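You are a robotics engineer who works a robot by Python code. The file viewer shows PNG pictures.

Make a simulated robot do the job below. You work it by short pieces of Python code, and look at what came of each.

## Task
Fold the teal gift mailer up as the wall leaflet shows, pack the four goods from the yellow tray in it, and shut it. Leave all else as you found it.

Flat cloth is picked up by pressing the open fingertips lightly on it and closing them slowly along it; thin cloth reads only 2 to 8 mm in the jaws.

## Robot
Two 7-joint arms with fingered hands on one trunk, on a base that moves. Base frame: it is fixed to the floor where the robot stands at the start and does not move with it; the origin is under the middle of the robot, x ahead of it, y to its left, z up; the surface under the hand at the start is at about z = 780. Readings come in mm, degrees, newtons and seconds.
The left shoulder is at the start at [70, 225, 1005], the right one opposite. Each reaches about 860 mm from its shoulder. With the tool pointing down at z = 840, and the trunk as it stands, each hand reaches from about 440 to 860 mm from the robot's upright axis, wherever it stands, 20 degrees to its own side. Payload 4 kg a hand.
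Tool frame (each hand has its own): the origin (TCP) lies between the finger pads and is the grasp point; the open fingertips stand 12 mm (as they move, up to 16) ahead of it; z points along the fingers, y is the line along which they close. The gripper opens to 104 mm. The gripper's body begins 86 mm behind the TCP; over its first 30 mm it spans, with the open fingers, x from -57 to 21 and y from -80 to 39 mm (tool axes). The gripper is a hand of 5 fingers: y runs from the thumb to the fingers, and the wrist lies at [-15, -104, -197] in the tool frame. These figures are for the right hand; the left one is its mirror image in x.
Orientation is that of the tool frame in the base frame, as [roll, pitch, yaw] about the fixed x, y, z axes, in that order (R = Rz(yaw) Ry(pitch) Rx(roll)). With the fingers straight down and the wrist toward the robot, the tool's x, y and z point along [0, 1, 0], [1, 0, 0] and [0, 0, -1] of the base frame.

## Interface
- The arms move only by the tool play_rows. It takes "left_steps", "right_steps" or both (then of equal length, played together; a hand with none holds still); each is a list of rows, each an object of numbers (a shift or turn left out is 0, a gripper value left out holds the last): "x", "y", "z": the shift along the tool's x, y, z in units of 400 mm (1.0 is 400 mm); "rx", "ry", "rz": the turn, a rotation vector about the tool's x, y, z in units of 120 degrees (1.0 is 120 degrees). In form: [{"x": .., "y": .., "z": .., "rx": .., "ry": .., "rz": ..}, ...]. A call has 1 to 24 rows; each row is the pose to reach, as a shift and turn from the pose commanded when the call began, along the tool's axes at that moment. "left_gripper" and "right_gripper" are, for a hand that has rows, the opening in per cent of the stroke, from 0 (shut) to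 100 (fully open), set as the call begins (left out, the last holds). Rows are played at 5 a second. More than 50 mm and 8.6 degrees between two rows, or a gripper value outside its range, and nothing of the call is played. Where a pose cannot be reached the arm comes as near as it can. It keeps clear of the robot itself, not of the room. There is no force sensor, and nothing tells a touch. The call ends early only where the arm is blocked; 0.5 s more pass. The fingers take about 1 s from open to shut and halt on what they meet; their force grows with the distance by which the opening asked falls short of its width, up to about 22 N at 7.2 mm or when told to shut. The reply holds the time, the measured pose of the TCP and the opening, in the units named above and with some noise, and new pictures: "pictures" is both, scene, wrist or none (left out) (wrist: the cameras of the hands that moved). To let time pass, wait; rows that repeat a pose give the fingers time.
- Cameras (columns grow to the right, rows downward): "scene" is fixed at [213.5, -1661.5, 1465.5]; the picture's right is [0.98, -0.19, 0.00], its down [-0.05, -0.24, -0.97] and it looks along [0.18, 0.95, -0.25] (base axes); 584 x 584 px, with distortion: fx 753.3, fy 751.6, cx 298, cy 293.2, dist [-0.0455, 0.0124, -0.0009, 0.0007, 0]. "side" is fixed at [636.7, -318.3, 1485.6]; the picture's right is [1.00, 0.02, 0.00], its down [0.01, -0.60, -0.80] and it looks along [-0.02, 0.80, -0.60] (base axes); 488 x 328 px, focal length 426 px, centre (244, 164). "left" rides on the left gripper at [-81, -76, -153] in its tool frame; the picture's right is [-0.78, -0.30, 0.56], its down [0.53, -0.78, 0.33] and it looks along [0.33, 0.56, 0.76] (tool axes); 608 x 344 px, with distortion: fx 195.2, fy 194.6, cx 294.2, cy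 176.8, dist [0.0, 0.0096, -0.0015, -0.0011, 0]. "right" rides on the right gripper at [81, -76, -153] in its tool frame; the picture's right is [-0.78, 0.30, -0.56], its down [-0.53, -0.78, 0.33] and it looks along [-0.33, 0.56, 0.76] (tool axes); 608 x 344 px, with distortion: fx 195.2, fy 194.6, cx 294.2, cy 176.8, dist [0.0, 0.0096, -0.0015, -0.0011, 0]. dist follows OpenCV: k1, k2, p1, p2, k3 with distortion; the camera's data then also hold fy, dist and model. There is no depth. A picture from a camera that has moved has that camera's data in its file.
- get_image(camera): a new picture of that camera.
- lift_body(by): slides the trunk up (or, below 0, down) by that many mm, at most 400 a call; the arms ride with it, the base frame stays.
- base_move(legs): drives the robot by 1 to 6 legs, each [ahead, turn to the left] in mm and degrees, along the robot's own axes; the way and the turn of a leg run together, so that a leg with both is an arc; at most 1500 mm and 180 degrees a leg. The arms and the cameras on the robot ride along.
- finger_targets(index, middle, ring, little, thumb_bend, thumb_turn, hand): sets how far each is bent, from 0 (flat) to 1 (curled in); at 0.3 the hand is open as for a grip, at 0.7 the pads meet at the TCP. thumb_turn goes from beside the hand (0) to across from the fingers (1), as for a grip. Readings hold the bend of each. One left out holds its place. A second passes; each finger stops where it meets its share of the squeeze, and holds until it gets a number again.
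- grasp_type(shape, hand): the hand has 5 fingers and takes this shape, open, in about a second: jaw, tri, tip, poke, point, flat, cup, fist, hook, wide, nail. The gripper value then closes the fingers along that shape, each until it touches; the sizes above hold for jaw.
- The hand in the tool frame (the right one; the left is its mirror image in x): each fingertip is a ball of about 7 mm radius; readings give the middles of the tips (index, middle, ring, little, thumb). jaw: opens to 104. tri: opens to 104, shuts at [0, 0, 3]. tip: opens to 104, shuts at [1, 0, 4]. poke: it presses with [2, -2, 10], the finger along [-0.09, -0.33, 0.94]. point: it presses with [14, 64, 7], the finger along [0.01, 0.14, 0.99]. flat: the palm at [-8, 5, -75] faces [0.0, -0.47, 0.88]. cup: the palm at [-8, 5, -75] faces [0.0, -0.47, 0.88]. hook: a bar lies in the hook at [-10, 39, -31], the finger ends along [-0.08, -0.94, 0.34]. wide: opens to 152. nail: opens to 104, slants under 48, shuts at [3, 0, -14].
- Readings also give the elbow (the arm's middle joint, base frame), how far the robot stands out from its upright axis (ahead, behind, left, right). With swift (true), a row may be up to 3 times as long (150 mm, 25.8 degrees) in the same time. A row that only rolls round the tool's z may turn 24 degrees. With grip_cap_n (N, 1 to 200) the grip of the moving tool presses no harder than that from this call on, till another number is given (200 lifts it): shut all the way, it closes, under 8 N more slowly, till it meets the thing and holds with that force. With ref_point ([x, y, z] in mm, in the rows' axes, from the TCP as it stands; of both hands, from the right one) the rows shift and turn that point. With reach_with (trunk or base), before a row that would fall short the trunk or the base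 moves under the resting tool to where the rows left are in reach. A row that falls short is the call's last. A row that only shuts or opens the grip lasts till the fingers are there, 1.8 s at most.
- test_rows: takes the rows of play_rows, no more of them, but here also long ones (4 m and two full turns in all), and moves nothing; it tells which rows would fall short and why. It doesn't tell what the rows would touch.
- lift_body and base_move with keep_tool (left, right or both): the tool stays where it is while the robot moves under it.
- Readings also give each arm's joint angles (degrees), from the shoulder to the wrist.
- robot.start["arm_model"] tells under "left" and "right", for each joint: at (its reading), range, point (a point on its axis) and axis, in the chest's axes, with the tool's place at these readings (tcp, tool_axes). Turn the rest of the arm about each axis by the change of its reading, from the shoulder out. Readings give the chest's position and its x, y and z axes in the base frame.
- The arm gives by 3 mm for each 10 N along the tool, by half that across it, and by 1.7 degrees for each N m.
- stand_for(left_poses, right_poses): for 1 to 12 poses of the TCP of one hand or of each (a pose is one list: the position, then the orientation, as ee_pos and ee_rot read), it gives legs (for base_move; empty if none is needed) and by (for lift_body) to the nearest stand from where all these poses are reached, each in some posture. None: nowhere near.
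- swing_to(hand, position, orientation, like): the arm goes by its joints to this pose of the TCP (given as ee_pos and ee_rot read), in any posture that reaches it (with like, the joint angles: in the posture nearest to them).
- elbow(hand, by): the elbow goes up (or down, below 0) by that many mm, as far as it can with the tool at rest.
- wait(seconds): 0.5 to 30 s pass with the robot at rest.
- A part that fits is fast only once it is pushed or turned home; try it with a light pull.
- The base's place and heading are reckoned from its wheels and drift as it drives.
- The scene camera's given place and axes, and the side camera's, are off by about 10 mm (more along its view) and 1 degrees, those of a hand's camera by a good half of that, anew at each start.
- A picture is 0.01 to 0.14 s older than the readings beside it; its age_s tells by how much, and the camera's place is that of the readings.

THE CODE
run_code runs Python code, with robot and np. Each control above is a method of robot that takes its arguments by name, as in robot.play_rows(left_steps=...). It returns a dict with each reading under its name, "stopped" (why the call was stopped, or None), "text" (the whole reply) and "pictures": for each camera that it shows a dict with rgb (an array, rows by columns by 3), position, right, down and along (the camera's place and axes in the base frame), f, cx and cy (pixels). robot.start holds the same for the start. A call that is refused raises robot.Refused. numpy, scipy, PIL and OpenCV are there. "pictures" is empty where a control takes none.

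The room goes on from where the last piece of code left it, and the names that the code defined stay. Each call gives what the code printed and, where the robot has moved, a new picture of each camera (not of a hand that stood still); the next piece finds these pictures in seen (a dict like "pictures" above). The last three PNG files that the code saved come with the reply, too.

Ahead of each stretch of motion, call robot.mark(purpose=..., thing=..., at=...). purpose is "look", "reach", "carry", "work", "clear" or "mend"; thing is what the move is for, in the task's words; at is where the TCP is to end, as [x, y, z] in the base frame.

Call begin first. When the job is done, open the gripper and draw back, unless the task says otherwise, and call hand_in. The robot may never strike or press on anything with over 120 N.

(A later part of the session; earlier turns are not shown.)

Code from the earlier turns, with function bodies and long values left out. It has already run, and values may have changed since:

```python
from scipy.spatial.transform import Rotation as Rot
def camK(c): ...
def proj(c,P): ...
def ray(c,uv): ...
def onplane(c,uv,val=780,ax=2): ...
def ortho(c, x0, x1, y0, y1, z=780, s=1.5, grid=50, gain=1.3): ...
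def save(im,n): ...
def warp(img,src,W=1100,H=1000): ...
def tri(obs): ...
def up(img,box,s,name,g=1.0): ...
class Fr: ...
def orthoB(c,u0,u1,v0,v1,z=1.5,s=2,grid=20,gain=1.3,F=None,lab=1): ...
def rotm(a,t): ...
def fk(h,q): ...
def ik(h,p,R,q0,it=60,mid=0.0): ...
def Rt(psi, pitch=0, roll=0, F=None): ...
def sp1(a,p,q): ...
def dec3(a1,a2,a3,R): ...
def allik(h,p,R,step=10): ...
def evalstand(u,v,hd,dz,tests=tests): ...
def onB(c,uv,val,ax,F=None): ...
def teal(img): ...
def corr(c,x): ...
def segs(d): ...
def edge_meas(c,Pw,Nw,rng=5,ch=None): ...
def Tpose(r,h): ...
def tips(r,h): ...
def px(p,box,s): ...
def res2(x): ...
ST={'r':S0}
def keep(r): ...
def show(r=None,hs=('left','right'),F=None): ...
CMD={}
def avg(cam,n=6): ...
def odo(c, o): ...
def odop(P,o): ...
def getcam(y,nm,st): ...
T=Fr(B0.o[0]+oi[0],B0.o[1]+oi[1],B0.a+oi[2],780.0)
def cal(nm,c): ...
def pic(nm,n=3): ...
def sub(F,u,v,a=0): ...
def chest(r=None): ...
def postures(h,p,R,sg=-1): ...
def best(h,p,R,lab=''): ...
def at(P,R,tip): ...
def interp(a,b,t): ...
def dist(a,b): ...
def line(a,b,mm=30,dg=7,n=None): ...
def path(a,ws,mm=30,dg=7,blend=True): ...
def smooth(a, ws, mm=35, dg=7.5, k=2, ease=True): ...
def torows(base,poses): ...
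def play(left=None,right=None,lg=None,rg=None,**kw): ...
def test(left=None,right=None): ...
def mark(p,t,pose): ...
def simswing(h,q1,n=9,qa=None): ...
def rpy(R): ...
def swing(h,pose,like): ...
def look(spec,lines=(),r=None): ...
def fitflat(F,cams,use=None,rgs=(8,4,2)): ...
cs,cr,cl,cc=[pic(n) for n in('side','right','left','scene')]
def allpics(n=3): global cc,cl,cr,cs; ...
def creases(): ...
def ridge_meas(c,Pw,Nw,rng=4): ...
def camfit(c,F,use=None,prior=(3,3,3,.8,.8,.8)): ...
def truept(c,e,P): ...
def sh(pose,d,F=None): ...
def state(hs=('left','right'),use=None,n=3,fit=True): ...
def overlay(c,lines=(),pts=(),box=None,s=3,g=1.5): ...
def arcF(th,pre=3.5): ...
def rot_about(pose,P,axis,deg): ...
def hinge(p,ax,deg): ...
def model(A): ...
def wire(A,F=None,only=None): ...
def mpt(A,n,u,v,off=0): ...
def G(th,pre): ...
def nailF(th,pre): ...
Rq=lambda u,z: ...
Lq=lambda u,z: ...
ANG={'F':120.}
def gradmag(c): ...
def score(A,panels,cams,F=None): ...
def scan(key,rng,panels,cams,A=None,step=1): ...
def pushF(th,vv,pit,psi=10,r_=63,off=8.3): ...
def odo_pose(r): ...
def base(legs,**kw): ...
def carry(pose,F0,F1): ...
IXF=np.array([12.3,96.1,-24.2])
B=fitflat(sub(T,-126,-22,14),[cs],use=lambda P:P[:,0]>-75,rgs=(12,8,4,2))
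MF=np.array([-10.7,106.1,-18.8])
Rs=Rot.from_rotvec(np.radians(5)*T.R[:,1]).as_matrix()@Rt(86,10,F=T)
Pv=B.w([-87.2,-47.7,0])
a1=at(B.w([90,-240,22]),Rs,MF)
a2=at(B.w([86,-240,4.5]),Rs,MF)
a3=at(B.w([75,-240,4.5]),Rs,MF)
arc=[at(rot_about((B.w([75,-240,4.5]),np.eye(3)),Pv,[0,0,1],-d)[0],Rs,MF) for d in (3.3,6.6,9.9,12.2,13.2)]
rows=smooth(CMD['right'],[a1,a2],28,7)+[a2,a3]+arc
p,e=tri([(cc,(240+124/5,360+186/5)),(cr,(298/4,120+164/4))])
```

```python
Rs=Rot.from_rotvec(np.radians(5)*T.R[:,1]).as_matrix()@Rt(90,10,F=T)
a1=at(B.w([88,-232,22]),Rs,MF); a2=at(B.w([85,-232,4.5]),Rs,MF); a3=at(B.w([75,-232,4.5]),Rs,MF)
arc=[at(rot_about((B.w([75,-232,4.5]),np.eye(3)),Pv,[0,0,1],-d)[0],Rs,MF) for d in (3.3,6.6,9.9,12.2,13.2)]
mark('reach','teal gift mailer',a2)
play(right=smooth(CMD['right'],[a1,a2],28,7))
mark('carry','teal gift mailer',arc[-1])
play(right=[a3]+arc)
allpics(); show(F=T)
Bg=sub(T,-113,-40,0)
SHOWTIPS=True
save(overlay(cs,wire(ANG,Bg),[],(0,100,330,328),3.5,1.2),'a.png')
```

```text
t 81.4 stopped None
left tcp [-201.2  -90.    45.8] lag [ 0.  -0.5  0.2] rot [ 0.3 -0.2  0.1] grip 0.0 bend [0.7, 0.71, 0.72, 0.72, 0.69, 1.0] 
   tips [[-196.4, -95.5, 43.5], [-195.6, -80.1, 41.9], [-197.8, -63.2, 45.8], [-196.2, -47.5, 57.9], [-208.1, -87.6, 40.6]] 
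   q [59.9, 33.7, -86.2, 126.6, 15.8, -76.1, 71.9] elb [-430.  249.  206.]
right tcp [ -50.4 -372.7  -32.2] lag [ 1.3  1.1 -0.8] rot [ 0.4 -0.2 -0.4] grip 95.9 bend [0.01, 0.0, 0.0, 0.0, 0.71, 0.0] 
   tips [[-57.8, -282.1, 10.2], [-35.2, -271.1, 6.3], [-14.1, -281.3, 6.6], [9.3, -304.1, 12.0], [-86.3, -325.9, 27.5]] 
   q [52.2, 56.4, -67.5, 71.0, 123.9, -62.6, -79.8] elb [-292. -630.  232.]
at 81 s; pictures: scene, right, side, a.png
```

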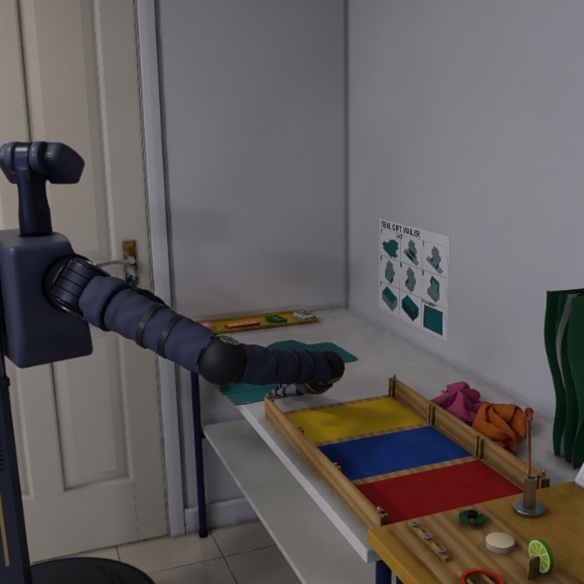

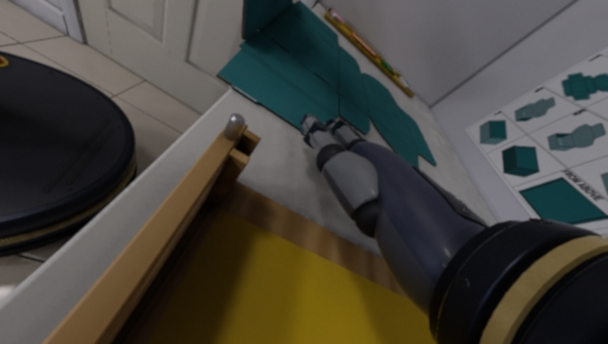

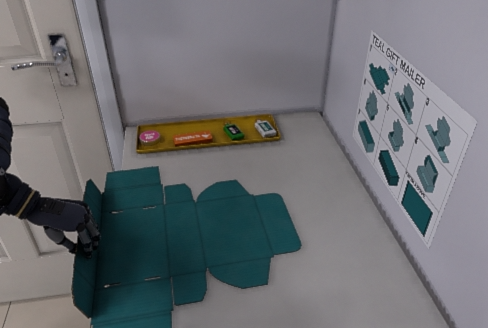

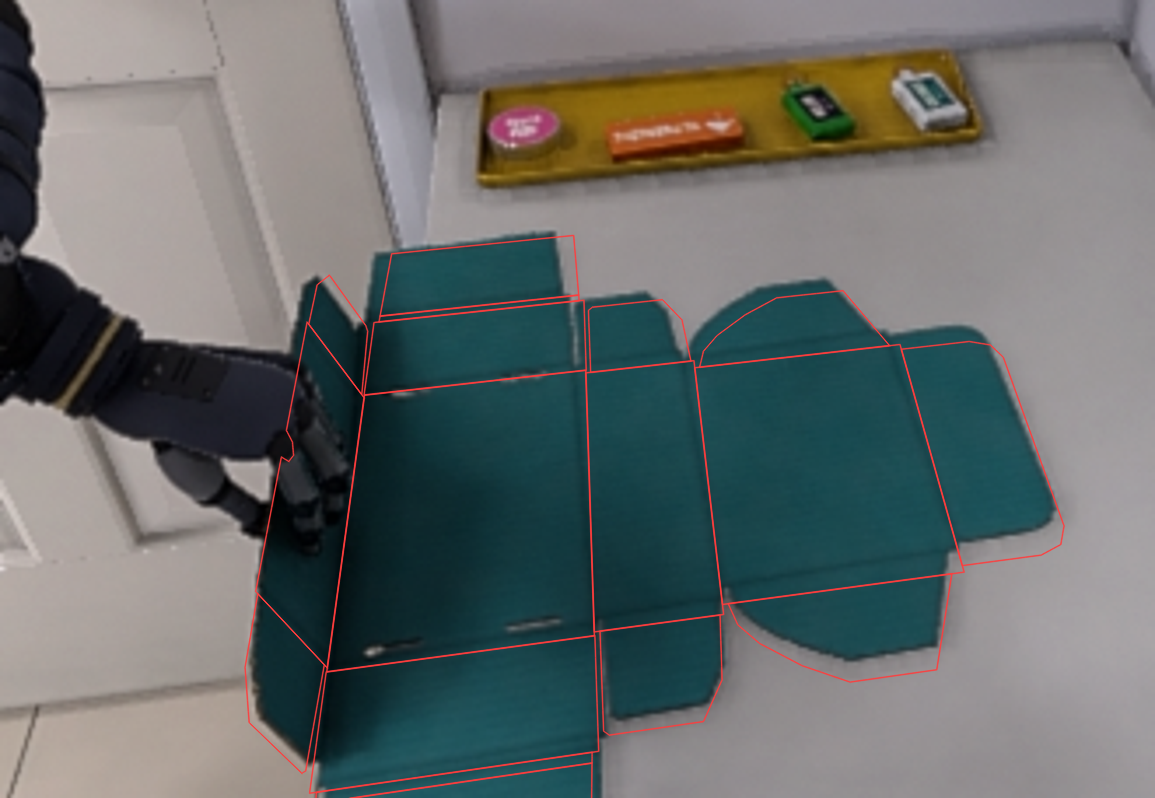

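```python
B=fitflat(sub(T,-114,-36,1.7),[cs],use=lambda P:P[:,0]>-75,rgs=(8,4,2))
scan('F',(50,100),['F','efl','efr'],[cs,cc])
print('left tips',B.l(tips(ST['r'],'left')).round(1).tolist(), 'cmd',B.l(CMD['left'][0]).round(1),T.l(CMD['left'][0]).round(1))
print('right tips',B.l(tips(ST['r'],'right')).round(1).tolist())
for lab,P_,ps,pi in(('pre',(134,-195,9),90,13),('in',(134,-95,10),90,13),('45',(125,-95,38),93,13),('90',(83,-95,62),98,10),('133',(38,-95,52),100,5)):
    p_=at(B.w(P_),Rt(ps,pi,F=B),IXF); best('right',*p_,lab)
save(overlay(cs,wire(ANG,B),[],(0,100,330,328),3.5,1.2),'a.png')
```

```text
blank at [-116.  -35.    0.] 2.27 n [77] rms 0.14
F per cam [(73.0, np.float64(2.5)), (77.0, np.float64(1.1))] joint 73.0
left tips [[-82.7, -57.3, 43.5], [-81.3, -41.9, 41.9], [-82.8, -25.0, 45.8], [-80.6, -9.3, 57.9], [-94.1, -48.9, 40.6]] cmd [-87.2 -51.1  45.6] [-201.2  -89.5   45.6]
right tips [[48.4, -249.2, 10.2], [71.4, -239.1, 6.3], [92.1, -250.1, 6.6], [114.6, -273.8, 12.0], [18.2, -291.9, 27.5]]
pre right 27 mg 37 q [ 61  35 -65  39 121 -71 -93] elb [-231. -519.  214.] wrist [  62. -457.  132.]
in right 26 mg 38 q [ 64  27 -72  40 123 -62 -86] elb [-218. -475.  216.] wrist [  58. -357.  133.]
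45 right 26 mg 42 q [ 66  29 -72  44 122 -65 -84] elb [-215. -482.  228.] wrist [  61. -355.  161.]
90 right 26 mg 48 q [ 65  34 -70  59 115 -67 -76] elb [-221. -513.  233.] wrist [  38. -345.  197.]
133 right 16 mg 50 q [ 69  40 -79  73 114 -62 -68] elb [-226. -543.  253.] wrist [  -2. -332.  207.]
at 81 s; pictures: a.png
```

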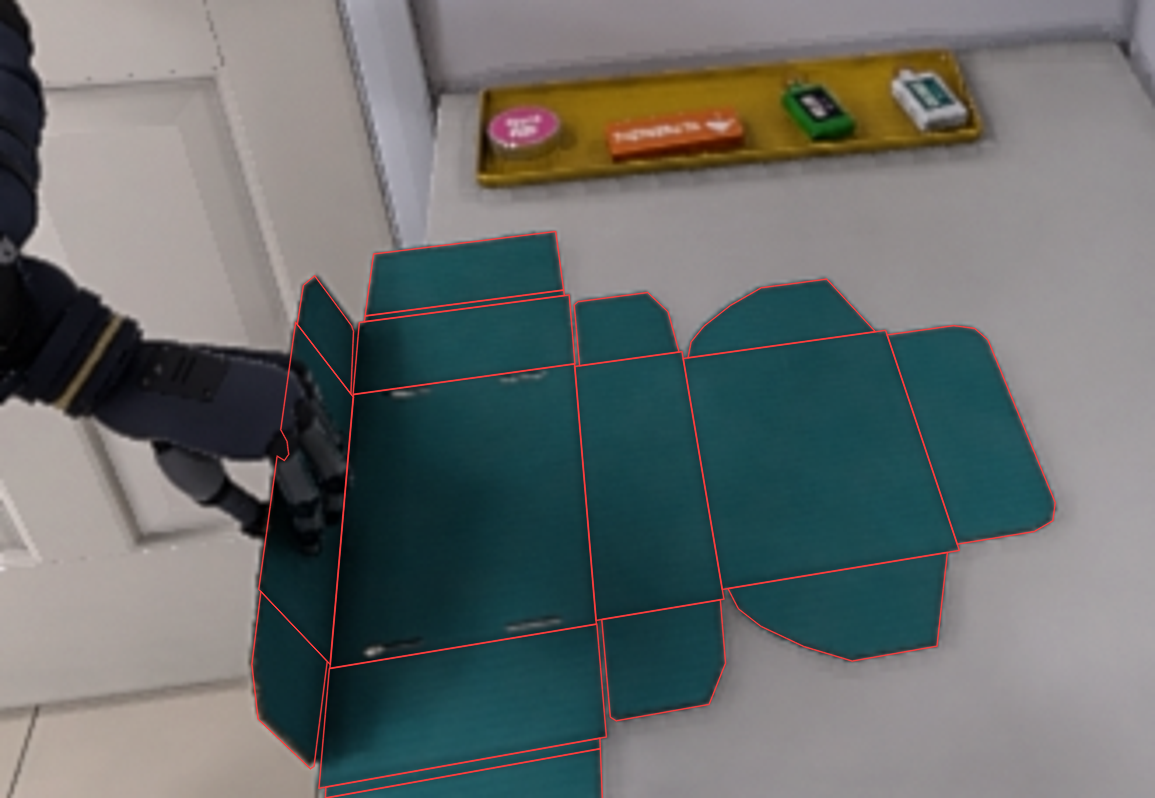

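```python
Rin=Rt(90,13,F=B)
pre=at(B.w([133,-202,13]),Rin,IXF)
mid=at(B.w([100,-240,20]),Rin,IXF)
rr=smooth(CMD['right'],[mid,pre],22,5)
EDGE=T.w([-157.5,-90,0]); Lflat=CMD['left']
see=lambda d: rot_about(Lflat,EDGE,T.R[:,1],-d)
ll=[Lflat]*3+[see(d) for d in (2.5,6,9,10.5)]
print(len(rr))
mark('reach','back wall of the mailer',pre)
play(left=ll,right=rr)
r=keep(robot.finger_targets(thumb_bend=0,thumb_turn=0,hand='right'))
show(F=B); print(r['right_fingertips'])
allpics()
look([('side',(0,100,330,328),3.5,1.2),('scene',(170,300,400,440),5,1.3),('right',(150,0,500,240),3,1.3)],[])
```

```text
7
t 84.6 stopped None
left tcp [-96.  -51.   38.3] lag [-1.2 -0.2  1.4] rot [ 0.  -0.1 -0. ] grip 0.0 bend [0.7, 0.71, 0.72, 0.72, 0.68, 1.0] 
   tips [[-92.3, -56.0, 36.9], [-89.7, -42.5, 36.2], [-92.4, -24.8, 39.5], [-91.6, -8.5, 50.9], [-102.6, -48.3, 32.4]] 
   q [54.5, 35.8, -90.9, 129.6, -3.8, -74.6, 77.0] elb [-327.  297.  184.]
right tcp [ 145.1 -290.2  -34.8] lag [-0.2  0.  -2.6] rot [ 0.   0.1 -0.2] grip 118.8 bend [0.01, 0.0, 0.0, 0.0, 0.33, 0.07] 
   tips [[134.0, -201.6, 10.9], [157.0, -191.2, 8.9], [178.5, -201.5, 10.7], [200.9, -223.7, 17.1], [44.7, -301.7, 29.8]] 
   q [61.0, 35.6, -66.5, 39.0, 122.9, -70.7, -92.7] elb [-136. -484.  217.]
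[[11.5, 96.5, -24.6], [-11.4, 106.3, -20.3], [-33.0, 96.8, -24.4], [-55.4, 76.7, -35.7], [100.4, 2.8, -65.5]]
at 85 s; pictures: scene, right, left, side, a.png, b.png, c.png
```

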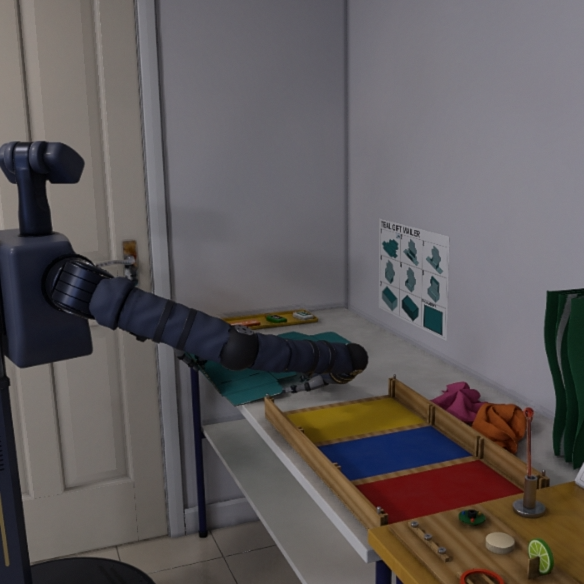

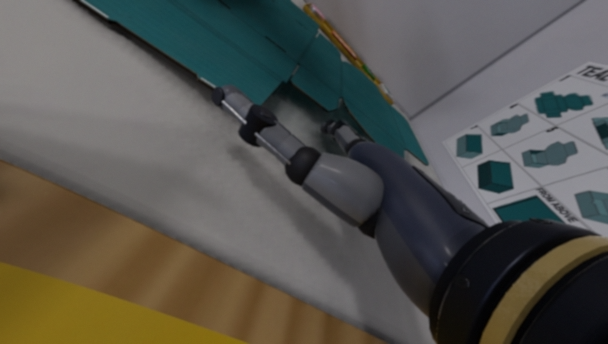

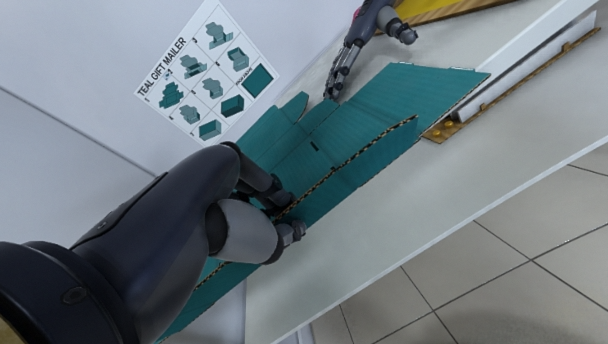

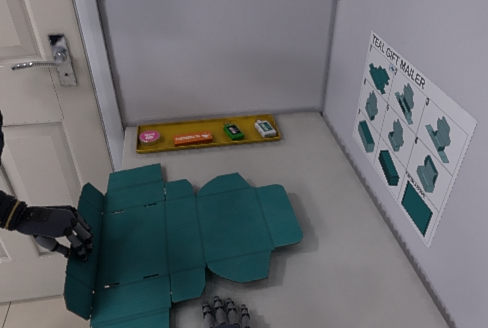

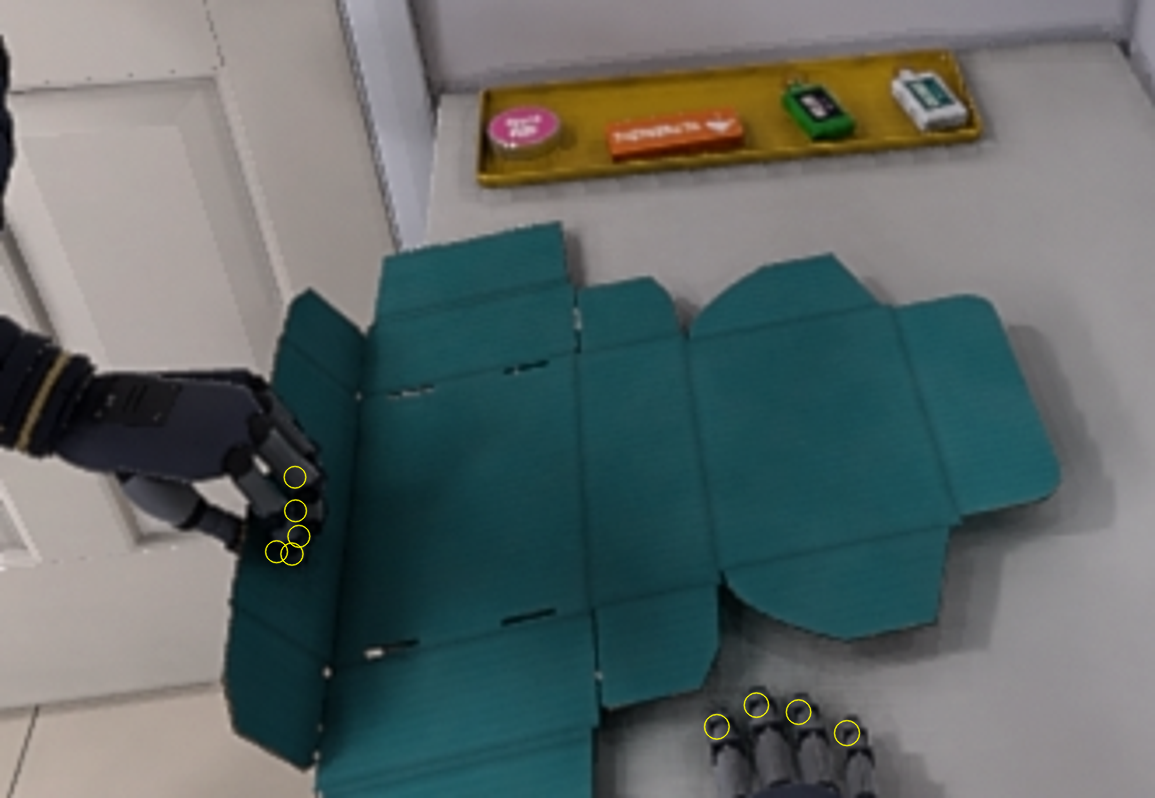

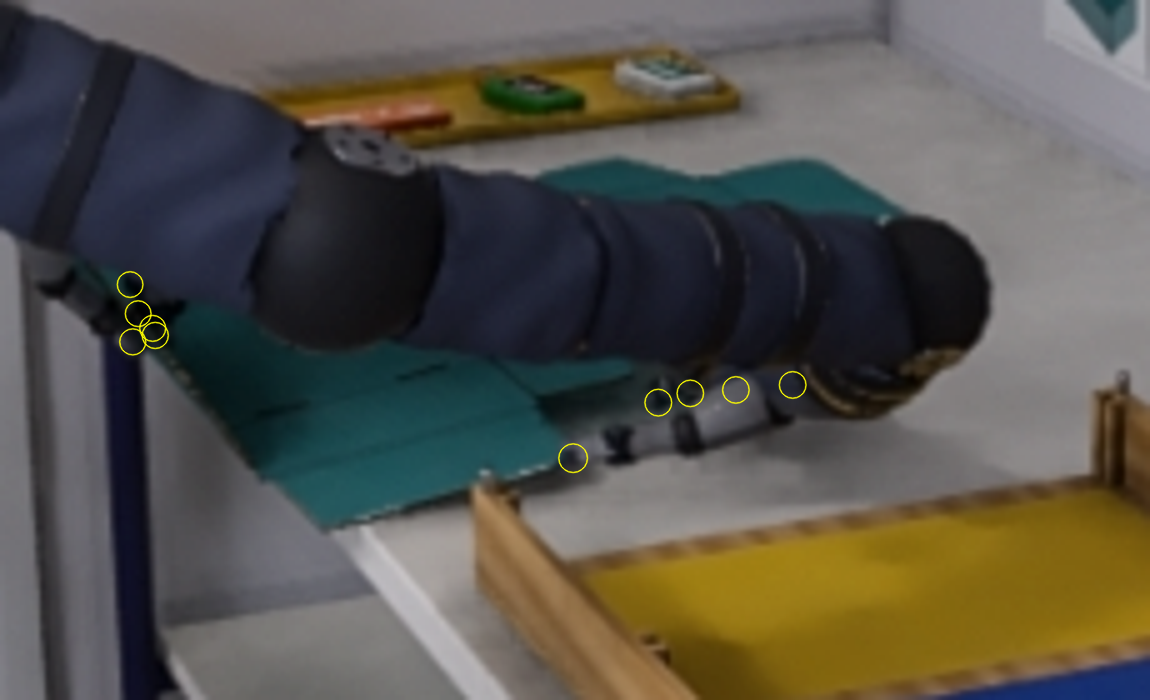

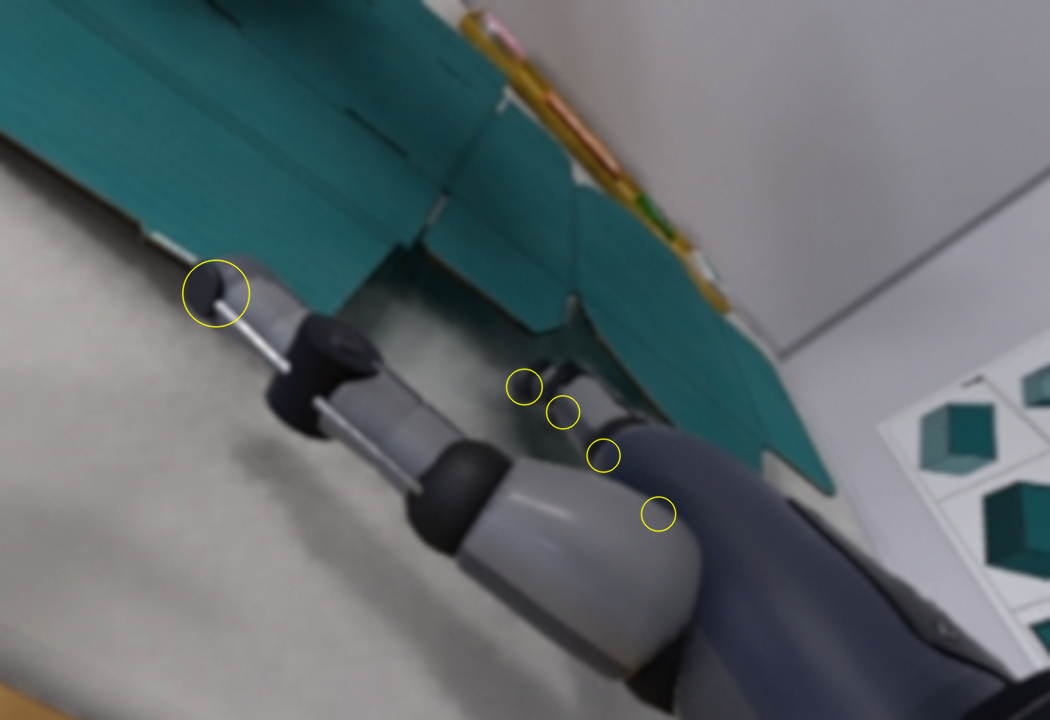

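```python
g=robot.get_image(camera='right'); print([k for k in g if k!='pictures']); print(g['text'][:600])
# tilt fit
class FR3:
    def __init__(s,R,o): s.R=R; s.o=o
    def w(s,p): return np.asarray(p,float)@s.R.T+s.o
    def l(s,p): return (np.asarray(p,float)-s.o)@s.R
def tiltF(F,d):
    Q=Rot.from_rotvec(-np.radians(d)*T.R[:,1]).as_matrix(); return FR3(Q@F.R,Q@(F.o-EDGE)+EDGE)
p,e=tri([(cs,(702/3.5,100+687/3.5)),(cr,(150+535/3,334/3))]); print('ear corner',B.l(p).round(1),e)
p,e=tri([(cs,(937/3.5,100+621/3.5)),(cr,(150+832/3,494/3))]); print('flap corner',B.l(p).round(1),e)
Bt=tiltF(B,9)
save(overlay(cs,wire(ANG,Bt),[],(0,100,330,328),3.5,1.2),'a.png')
save(overlay(cr,wire(ANG,Bt),[],(150,0,500,240),3,1.3),'b.png')
```

```text
['stopped', 'text', 'taken']
taken
ear corner [ 129.1 -183.7   21.6] [array([-0.4, -0.1]), array([0.3, 0.6])]
flap corner [ 257.2 -197.3   60. ] [array([0.5, 0.4]), array([-0.2, -1. ])]
at 85 s; pictures: a.png, b.png
```

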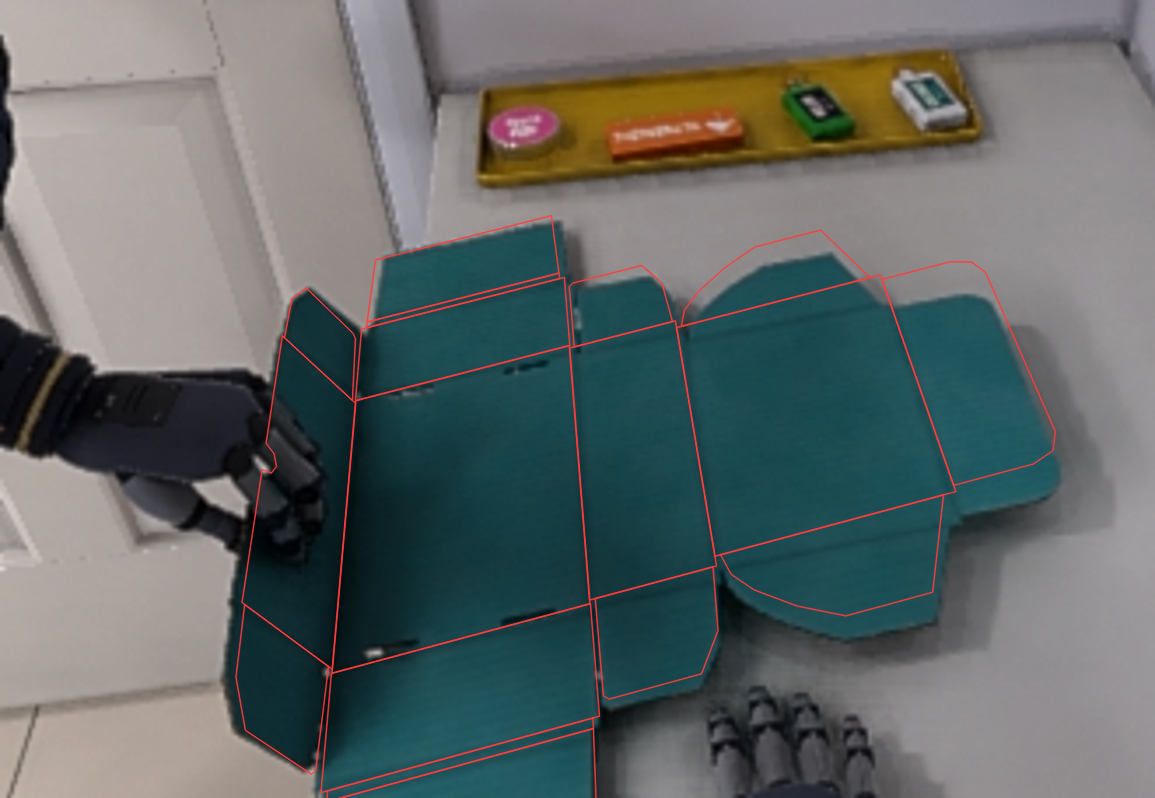

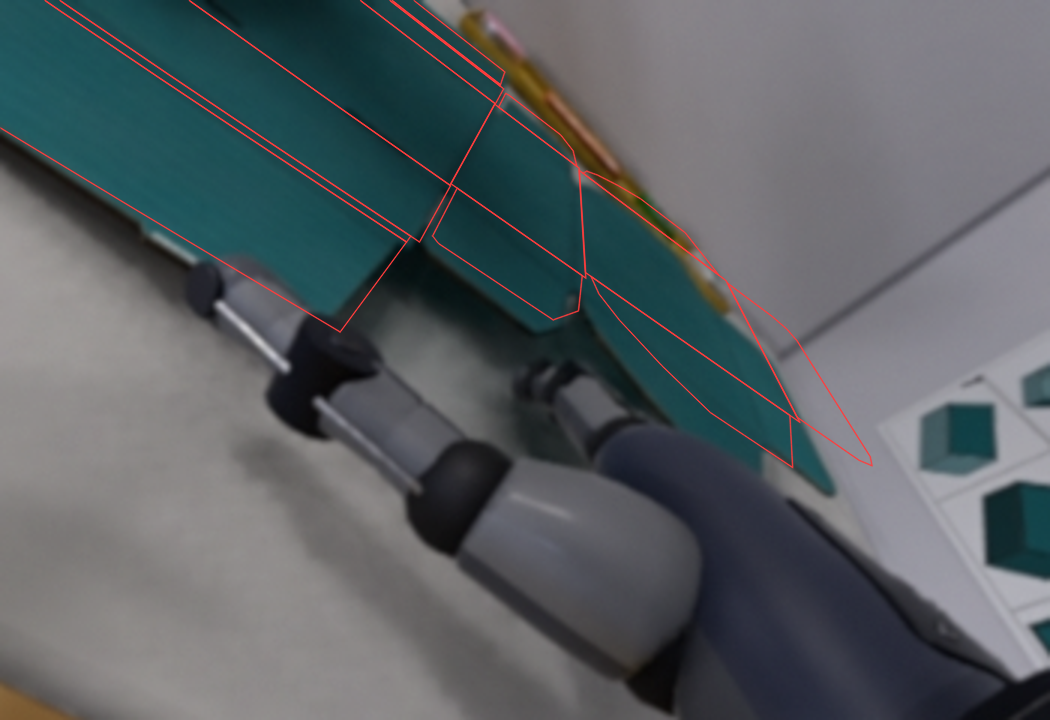

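```python
ins=at(B.w([136,-97,13]),Rin,IXF)
rr=smooth(CMD['right'],[ins],17,5)
ll=[see(12.5),see(14)]
mark('reach','back wall of the mailer',ins)
play(left=ll,right=rr)
show(F=B)
allpics()
Bt=tiltF(B,11)
look([('side',(0,100,330,328),3.5,1.2),('scene',(170,300,400,440),5,1.3),('right',(150,0,500,240),3,1.3)],wire(ANG,Bt))
```

```text
t 86.7 stopped None
left tcp [-98.8 -50.8  32.9] lag [-1.8 -0.1 -0.8] rot [-0.2 -0.   0.1] grip 0.0 bend [0.7, 0.71, 0.73, 0.72, 0.69, 1.0] 
   tips [[-94.9, -55.9, 31.7], [-92.7, -40.5, 31.1], [-96.0, -24.1, 35.3], [-95.1, -8.3, 45.5], [-105.0, -48.2, 26.6]] 
   q [52.0, 36.4, -92.2, 129.6, -10.9, -73.7, 78.7] elb [-333.  301.  176.]
right tcp [ 148.4 -187.3  -35.7] lag [ 0.1 -2.2 -3.5] rot [ 0.   0.2 -0.2] grip 168.1 bend [0.01, 0.0, 0.0, 0.0, 0.0, 0.05] 
   tips [[137.4, -98.8, 10.0], [160.4, -88.4, 8.0], [181.9, -98.7, 9.7], [204.3, -120.9, 16.1], [41.5, -251.5, 42.4]] 
   q [62.9, 26.6, -69.2, 39.4, 120.2, -63.7, -85.5] elb [-119. -431.  215.]
at 87 s; pictures: scene, right, left, side, a.png, b.png, c.png
```

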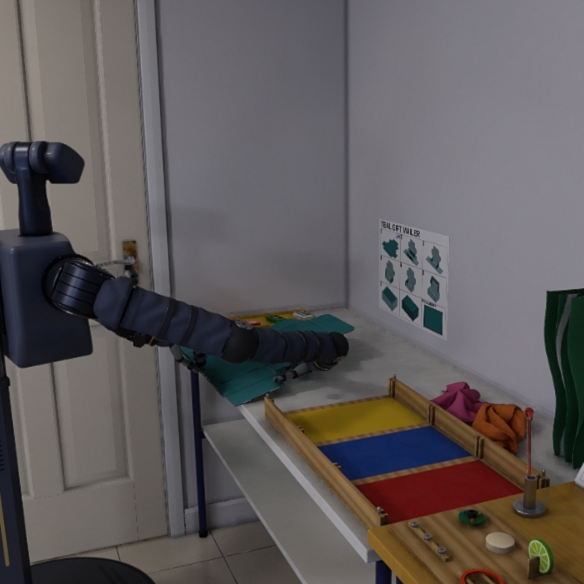

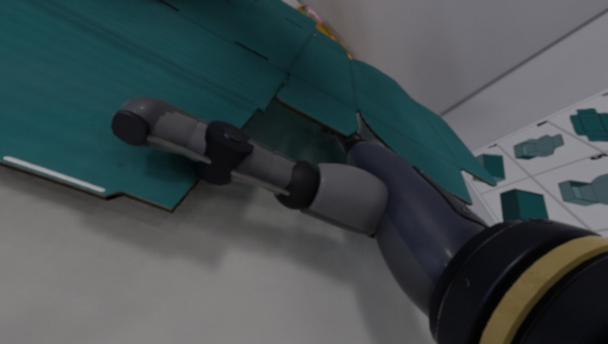

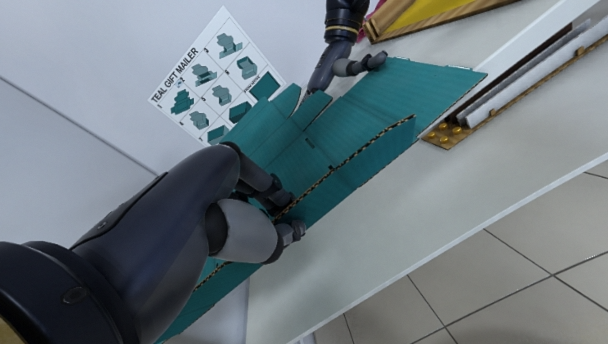

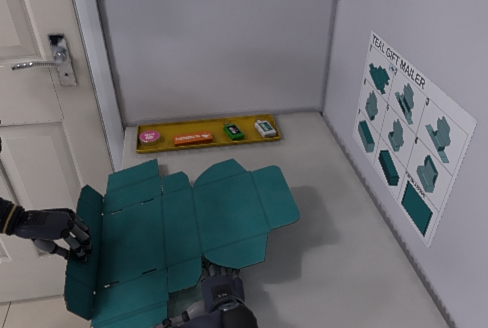

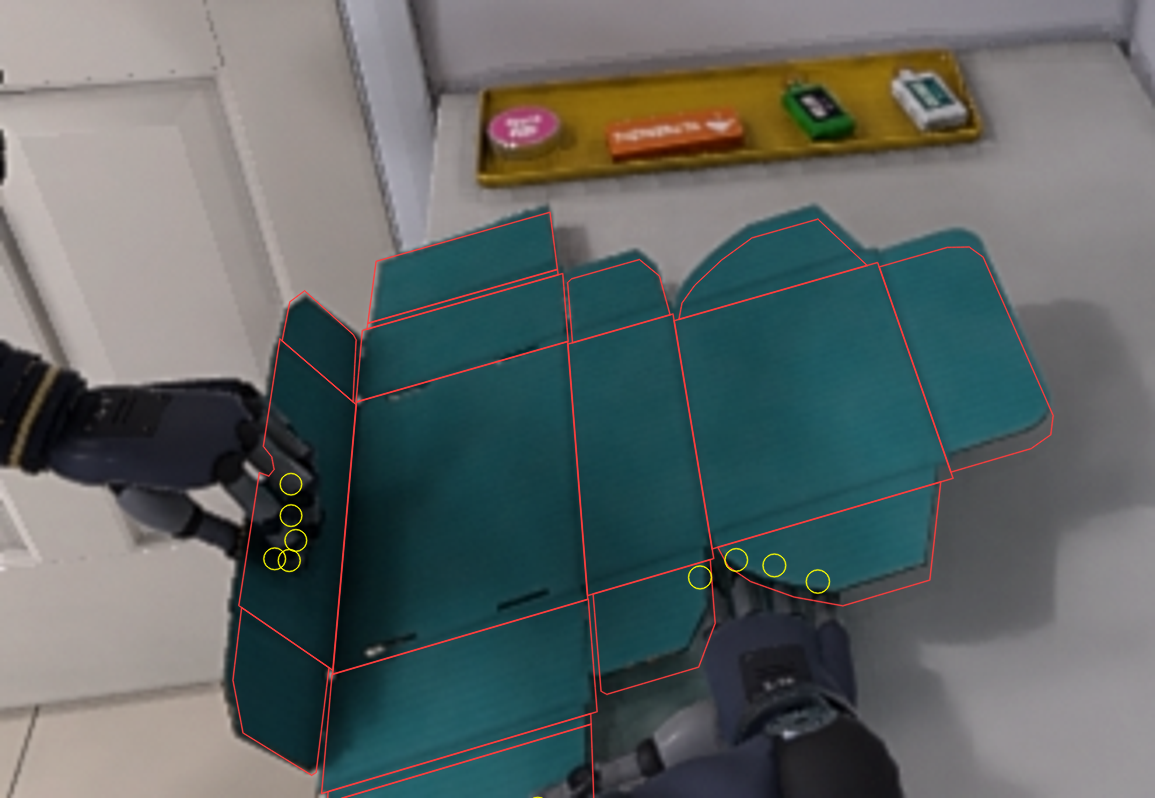

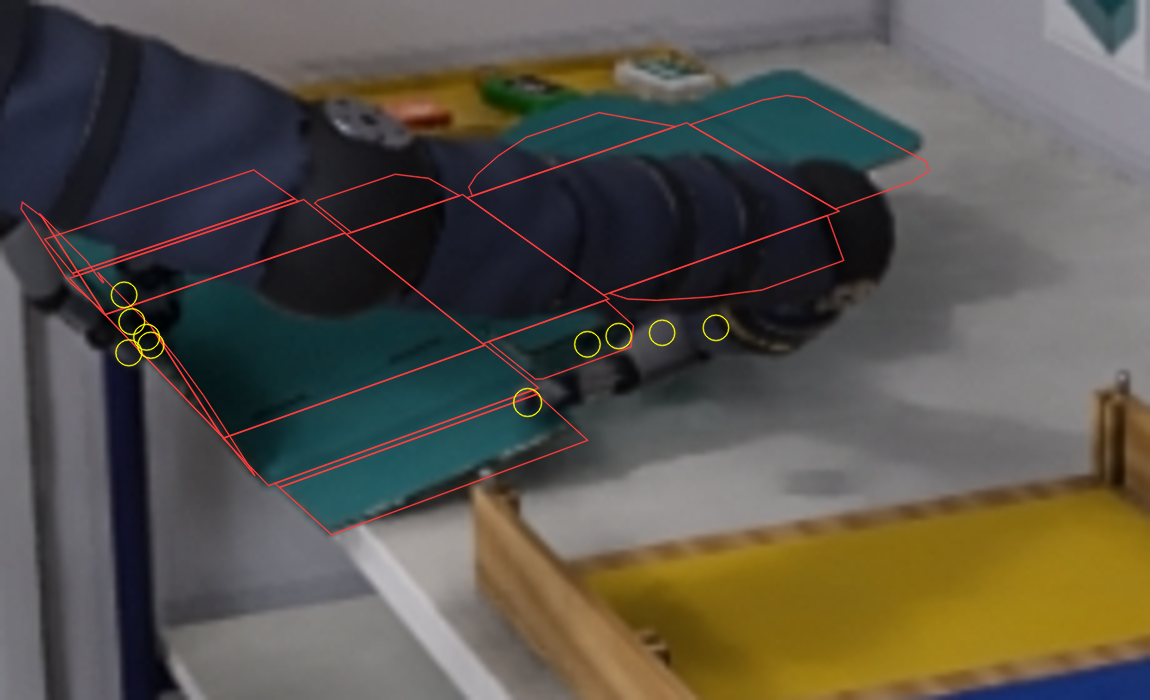

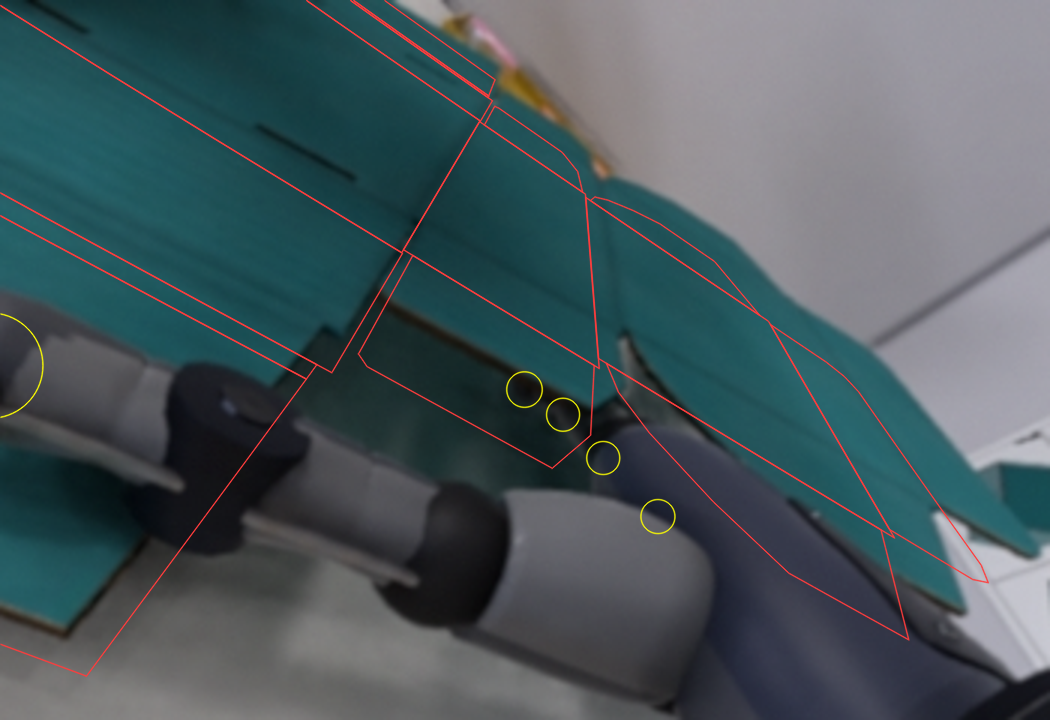

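```python
Rh=Rt(0,8,F=B)
h0=(B.w([-92,-55,36]),interp(CMD['left'],(CMD['left'][0],Rh),.25)[1])
h1=(B.w([-66,-82,22]),Rh); h2=(B.w([-59,-86,9]),Rh); h3=(B.w([-59,-86,0.5]),Rh)
ll=[interp(CMD['left'],h0,.3),h0]+smooth(h0,[h1,h2],14,5)+[h3]
test(left=ll)
mark('reach','floor of the mailer',h3)
play(left=ll,lg=43)
show(F=B)
allpics()
look([('side',(0,100,330,328),3.5,1.2),('left',(150,60,500,300),3,1.3),('right',(100,0,500,240),3,1.3)],wire({**ANG,'B':20},B))
```

```text
every row is in reach
left fingertips at the last pose, as now bent (base frame): [[339.0, 228.0, 777.0], [335.0, 242.0, 776.0], [326.0, 257.0, 782.0], [323.0, 272.0, 792.0], [325.0, 230.0, 776.0]]
t 88.7 stopped None
left tcp [-58.7 -86.9  12. ] lag [ 0.3 -0.9 11.5] rot [-0.4 -1.6  0.5] grip 62.7 bend [0.47, 0.46, 0.45, 0.44, 0.46, 0.99] 
   tips [[-21.5, -92.2, 15.4], [-19.5, -74.9, 16.1], [-19.3, -60.1, 18.7], [-20.2, -43.7, 30.7], [-98.9, -87.3, 2.4]] 
   q [55.2, 20.6, -84.5, 113.7, 11.9, -85.2, 77.6] elb [-274.  225.  166.]
right tcp [ 145.9 -187.2  -34.3] lag [-2.4 -2.  -2.1] rot [-0.2  0.1 -0.4] grip 168.1 bend [0.02, 0.0, 0.0, 0.0, 0.0, 0.05] 
   tips [[135.5, -99.1, 10.6], [158.1, -88.1, 9.0], [179.6, -98.4, 10.9], [201.9, -120.7, 17.4], [38.6, -250.7, 43.9]] 
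   q [62.9, 26.5, -69.2, 39.1, 120.2, -63.7, -85.3] elb [-118. -432.  212.]
at 89 s; pictures: scene, left, side, a.png, b.png, c.png
```

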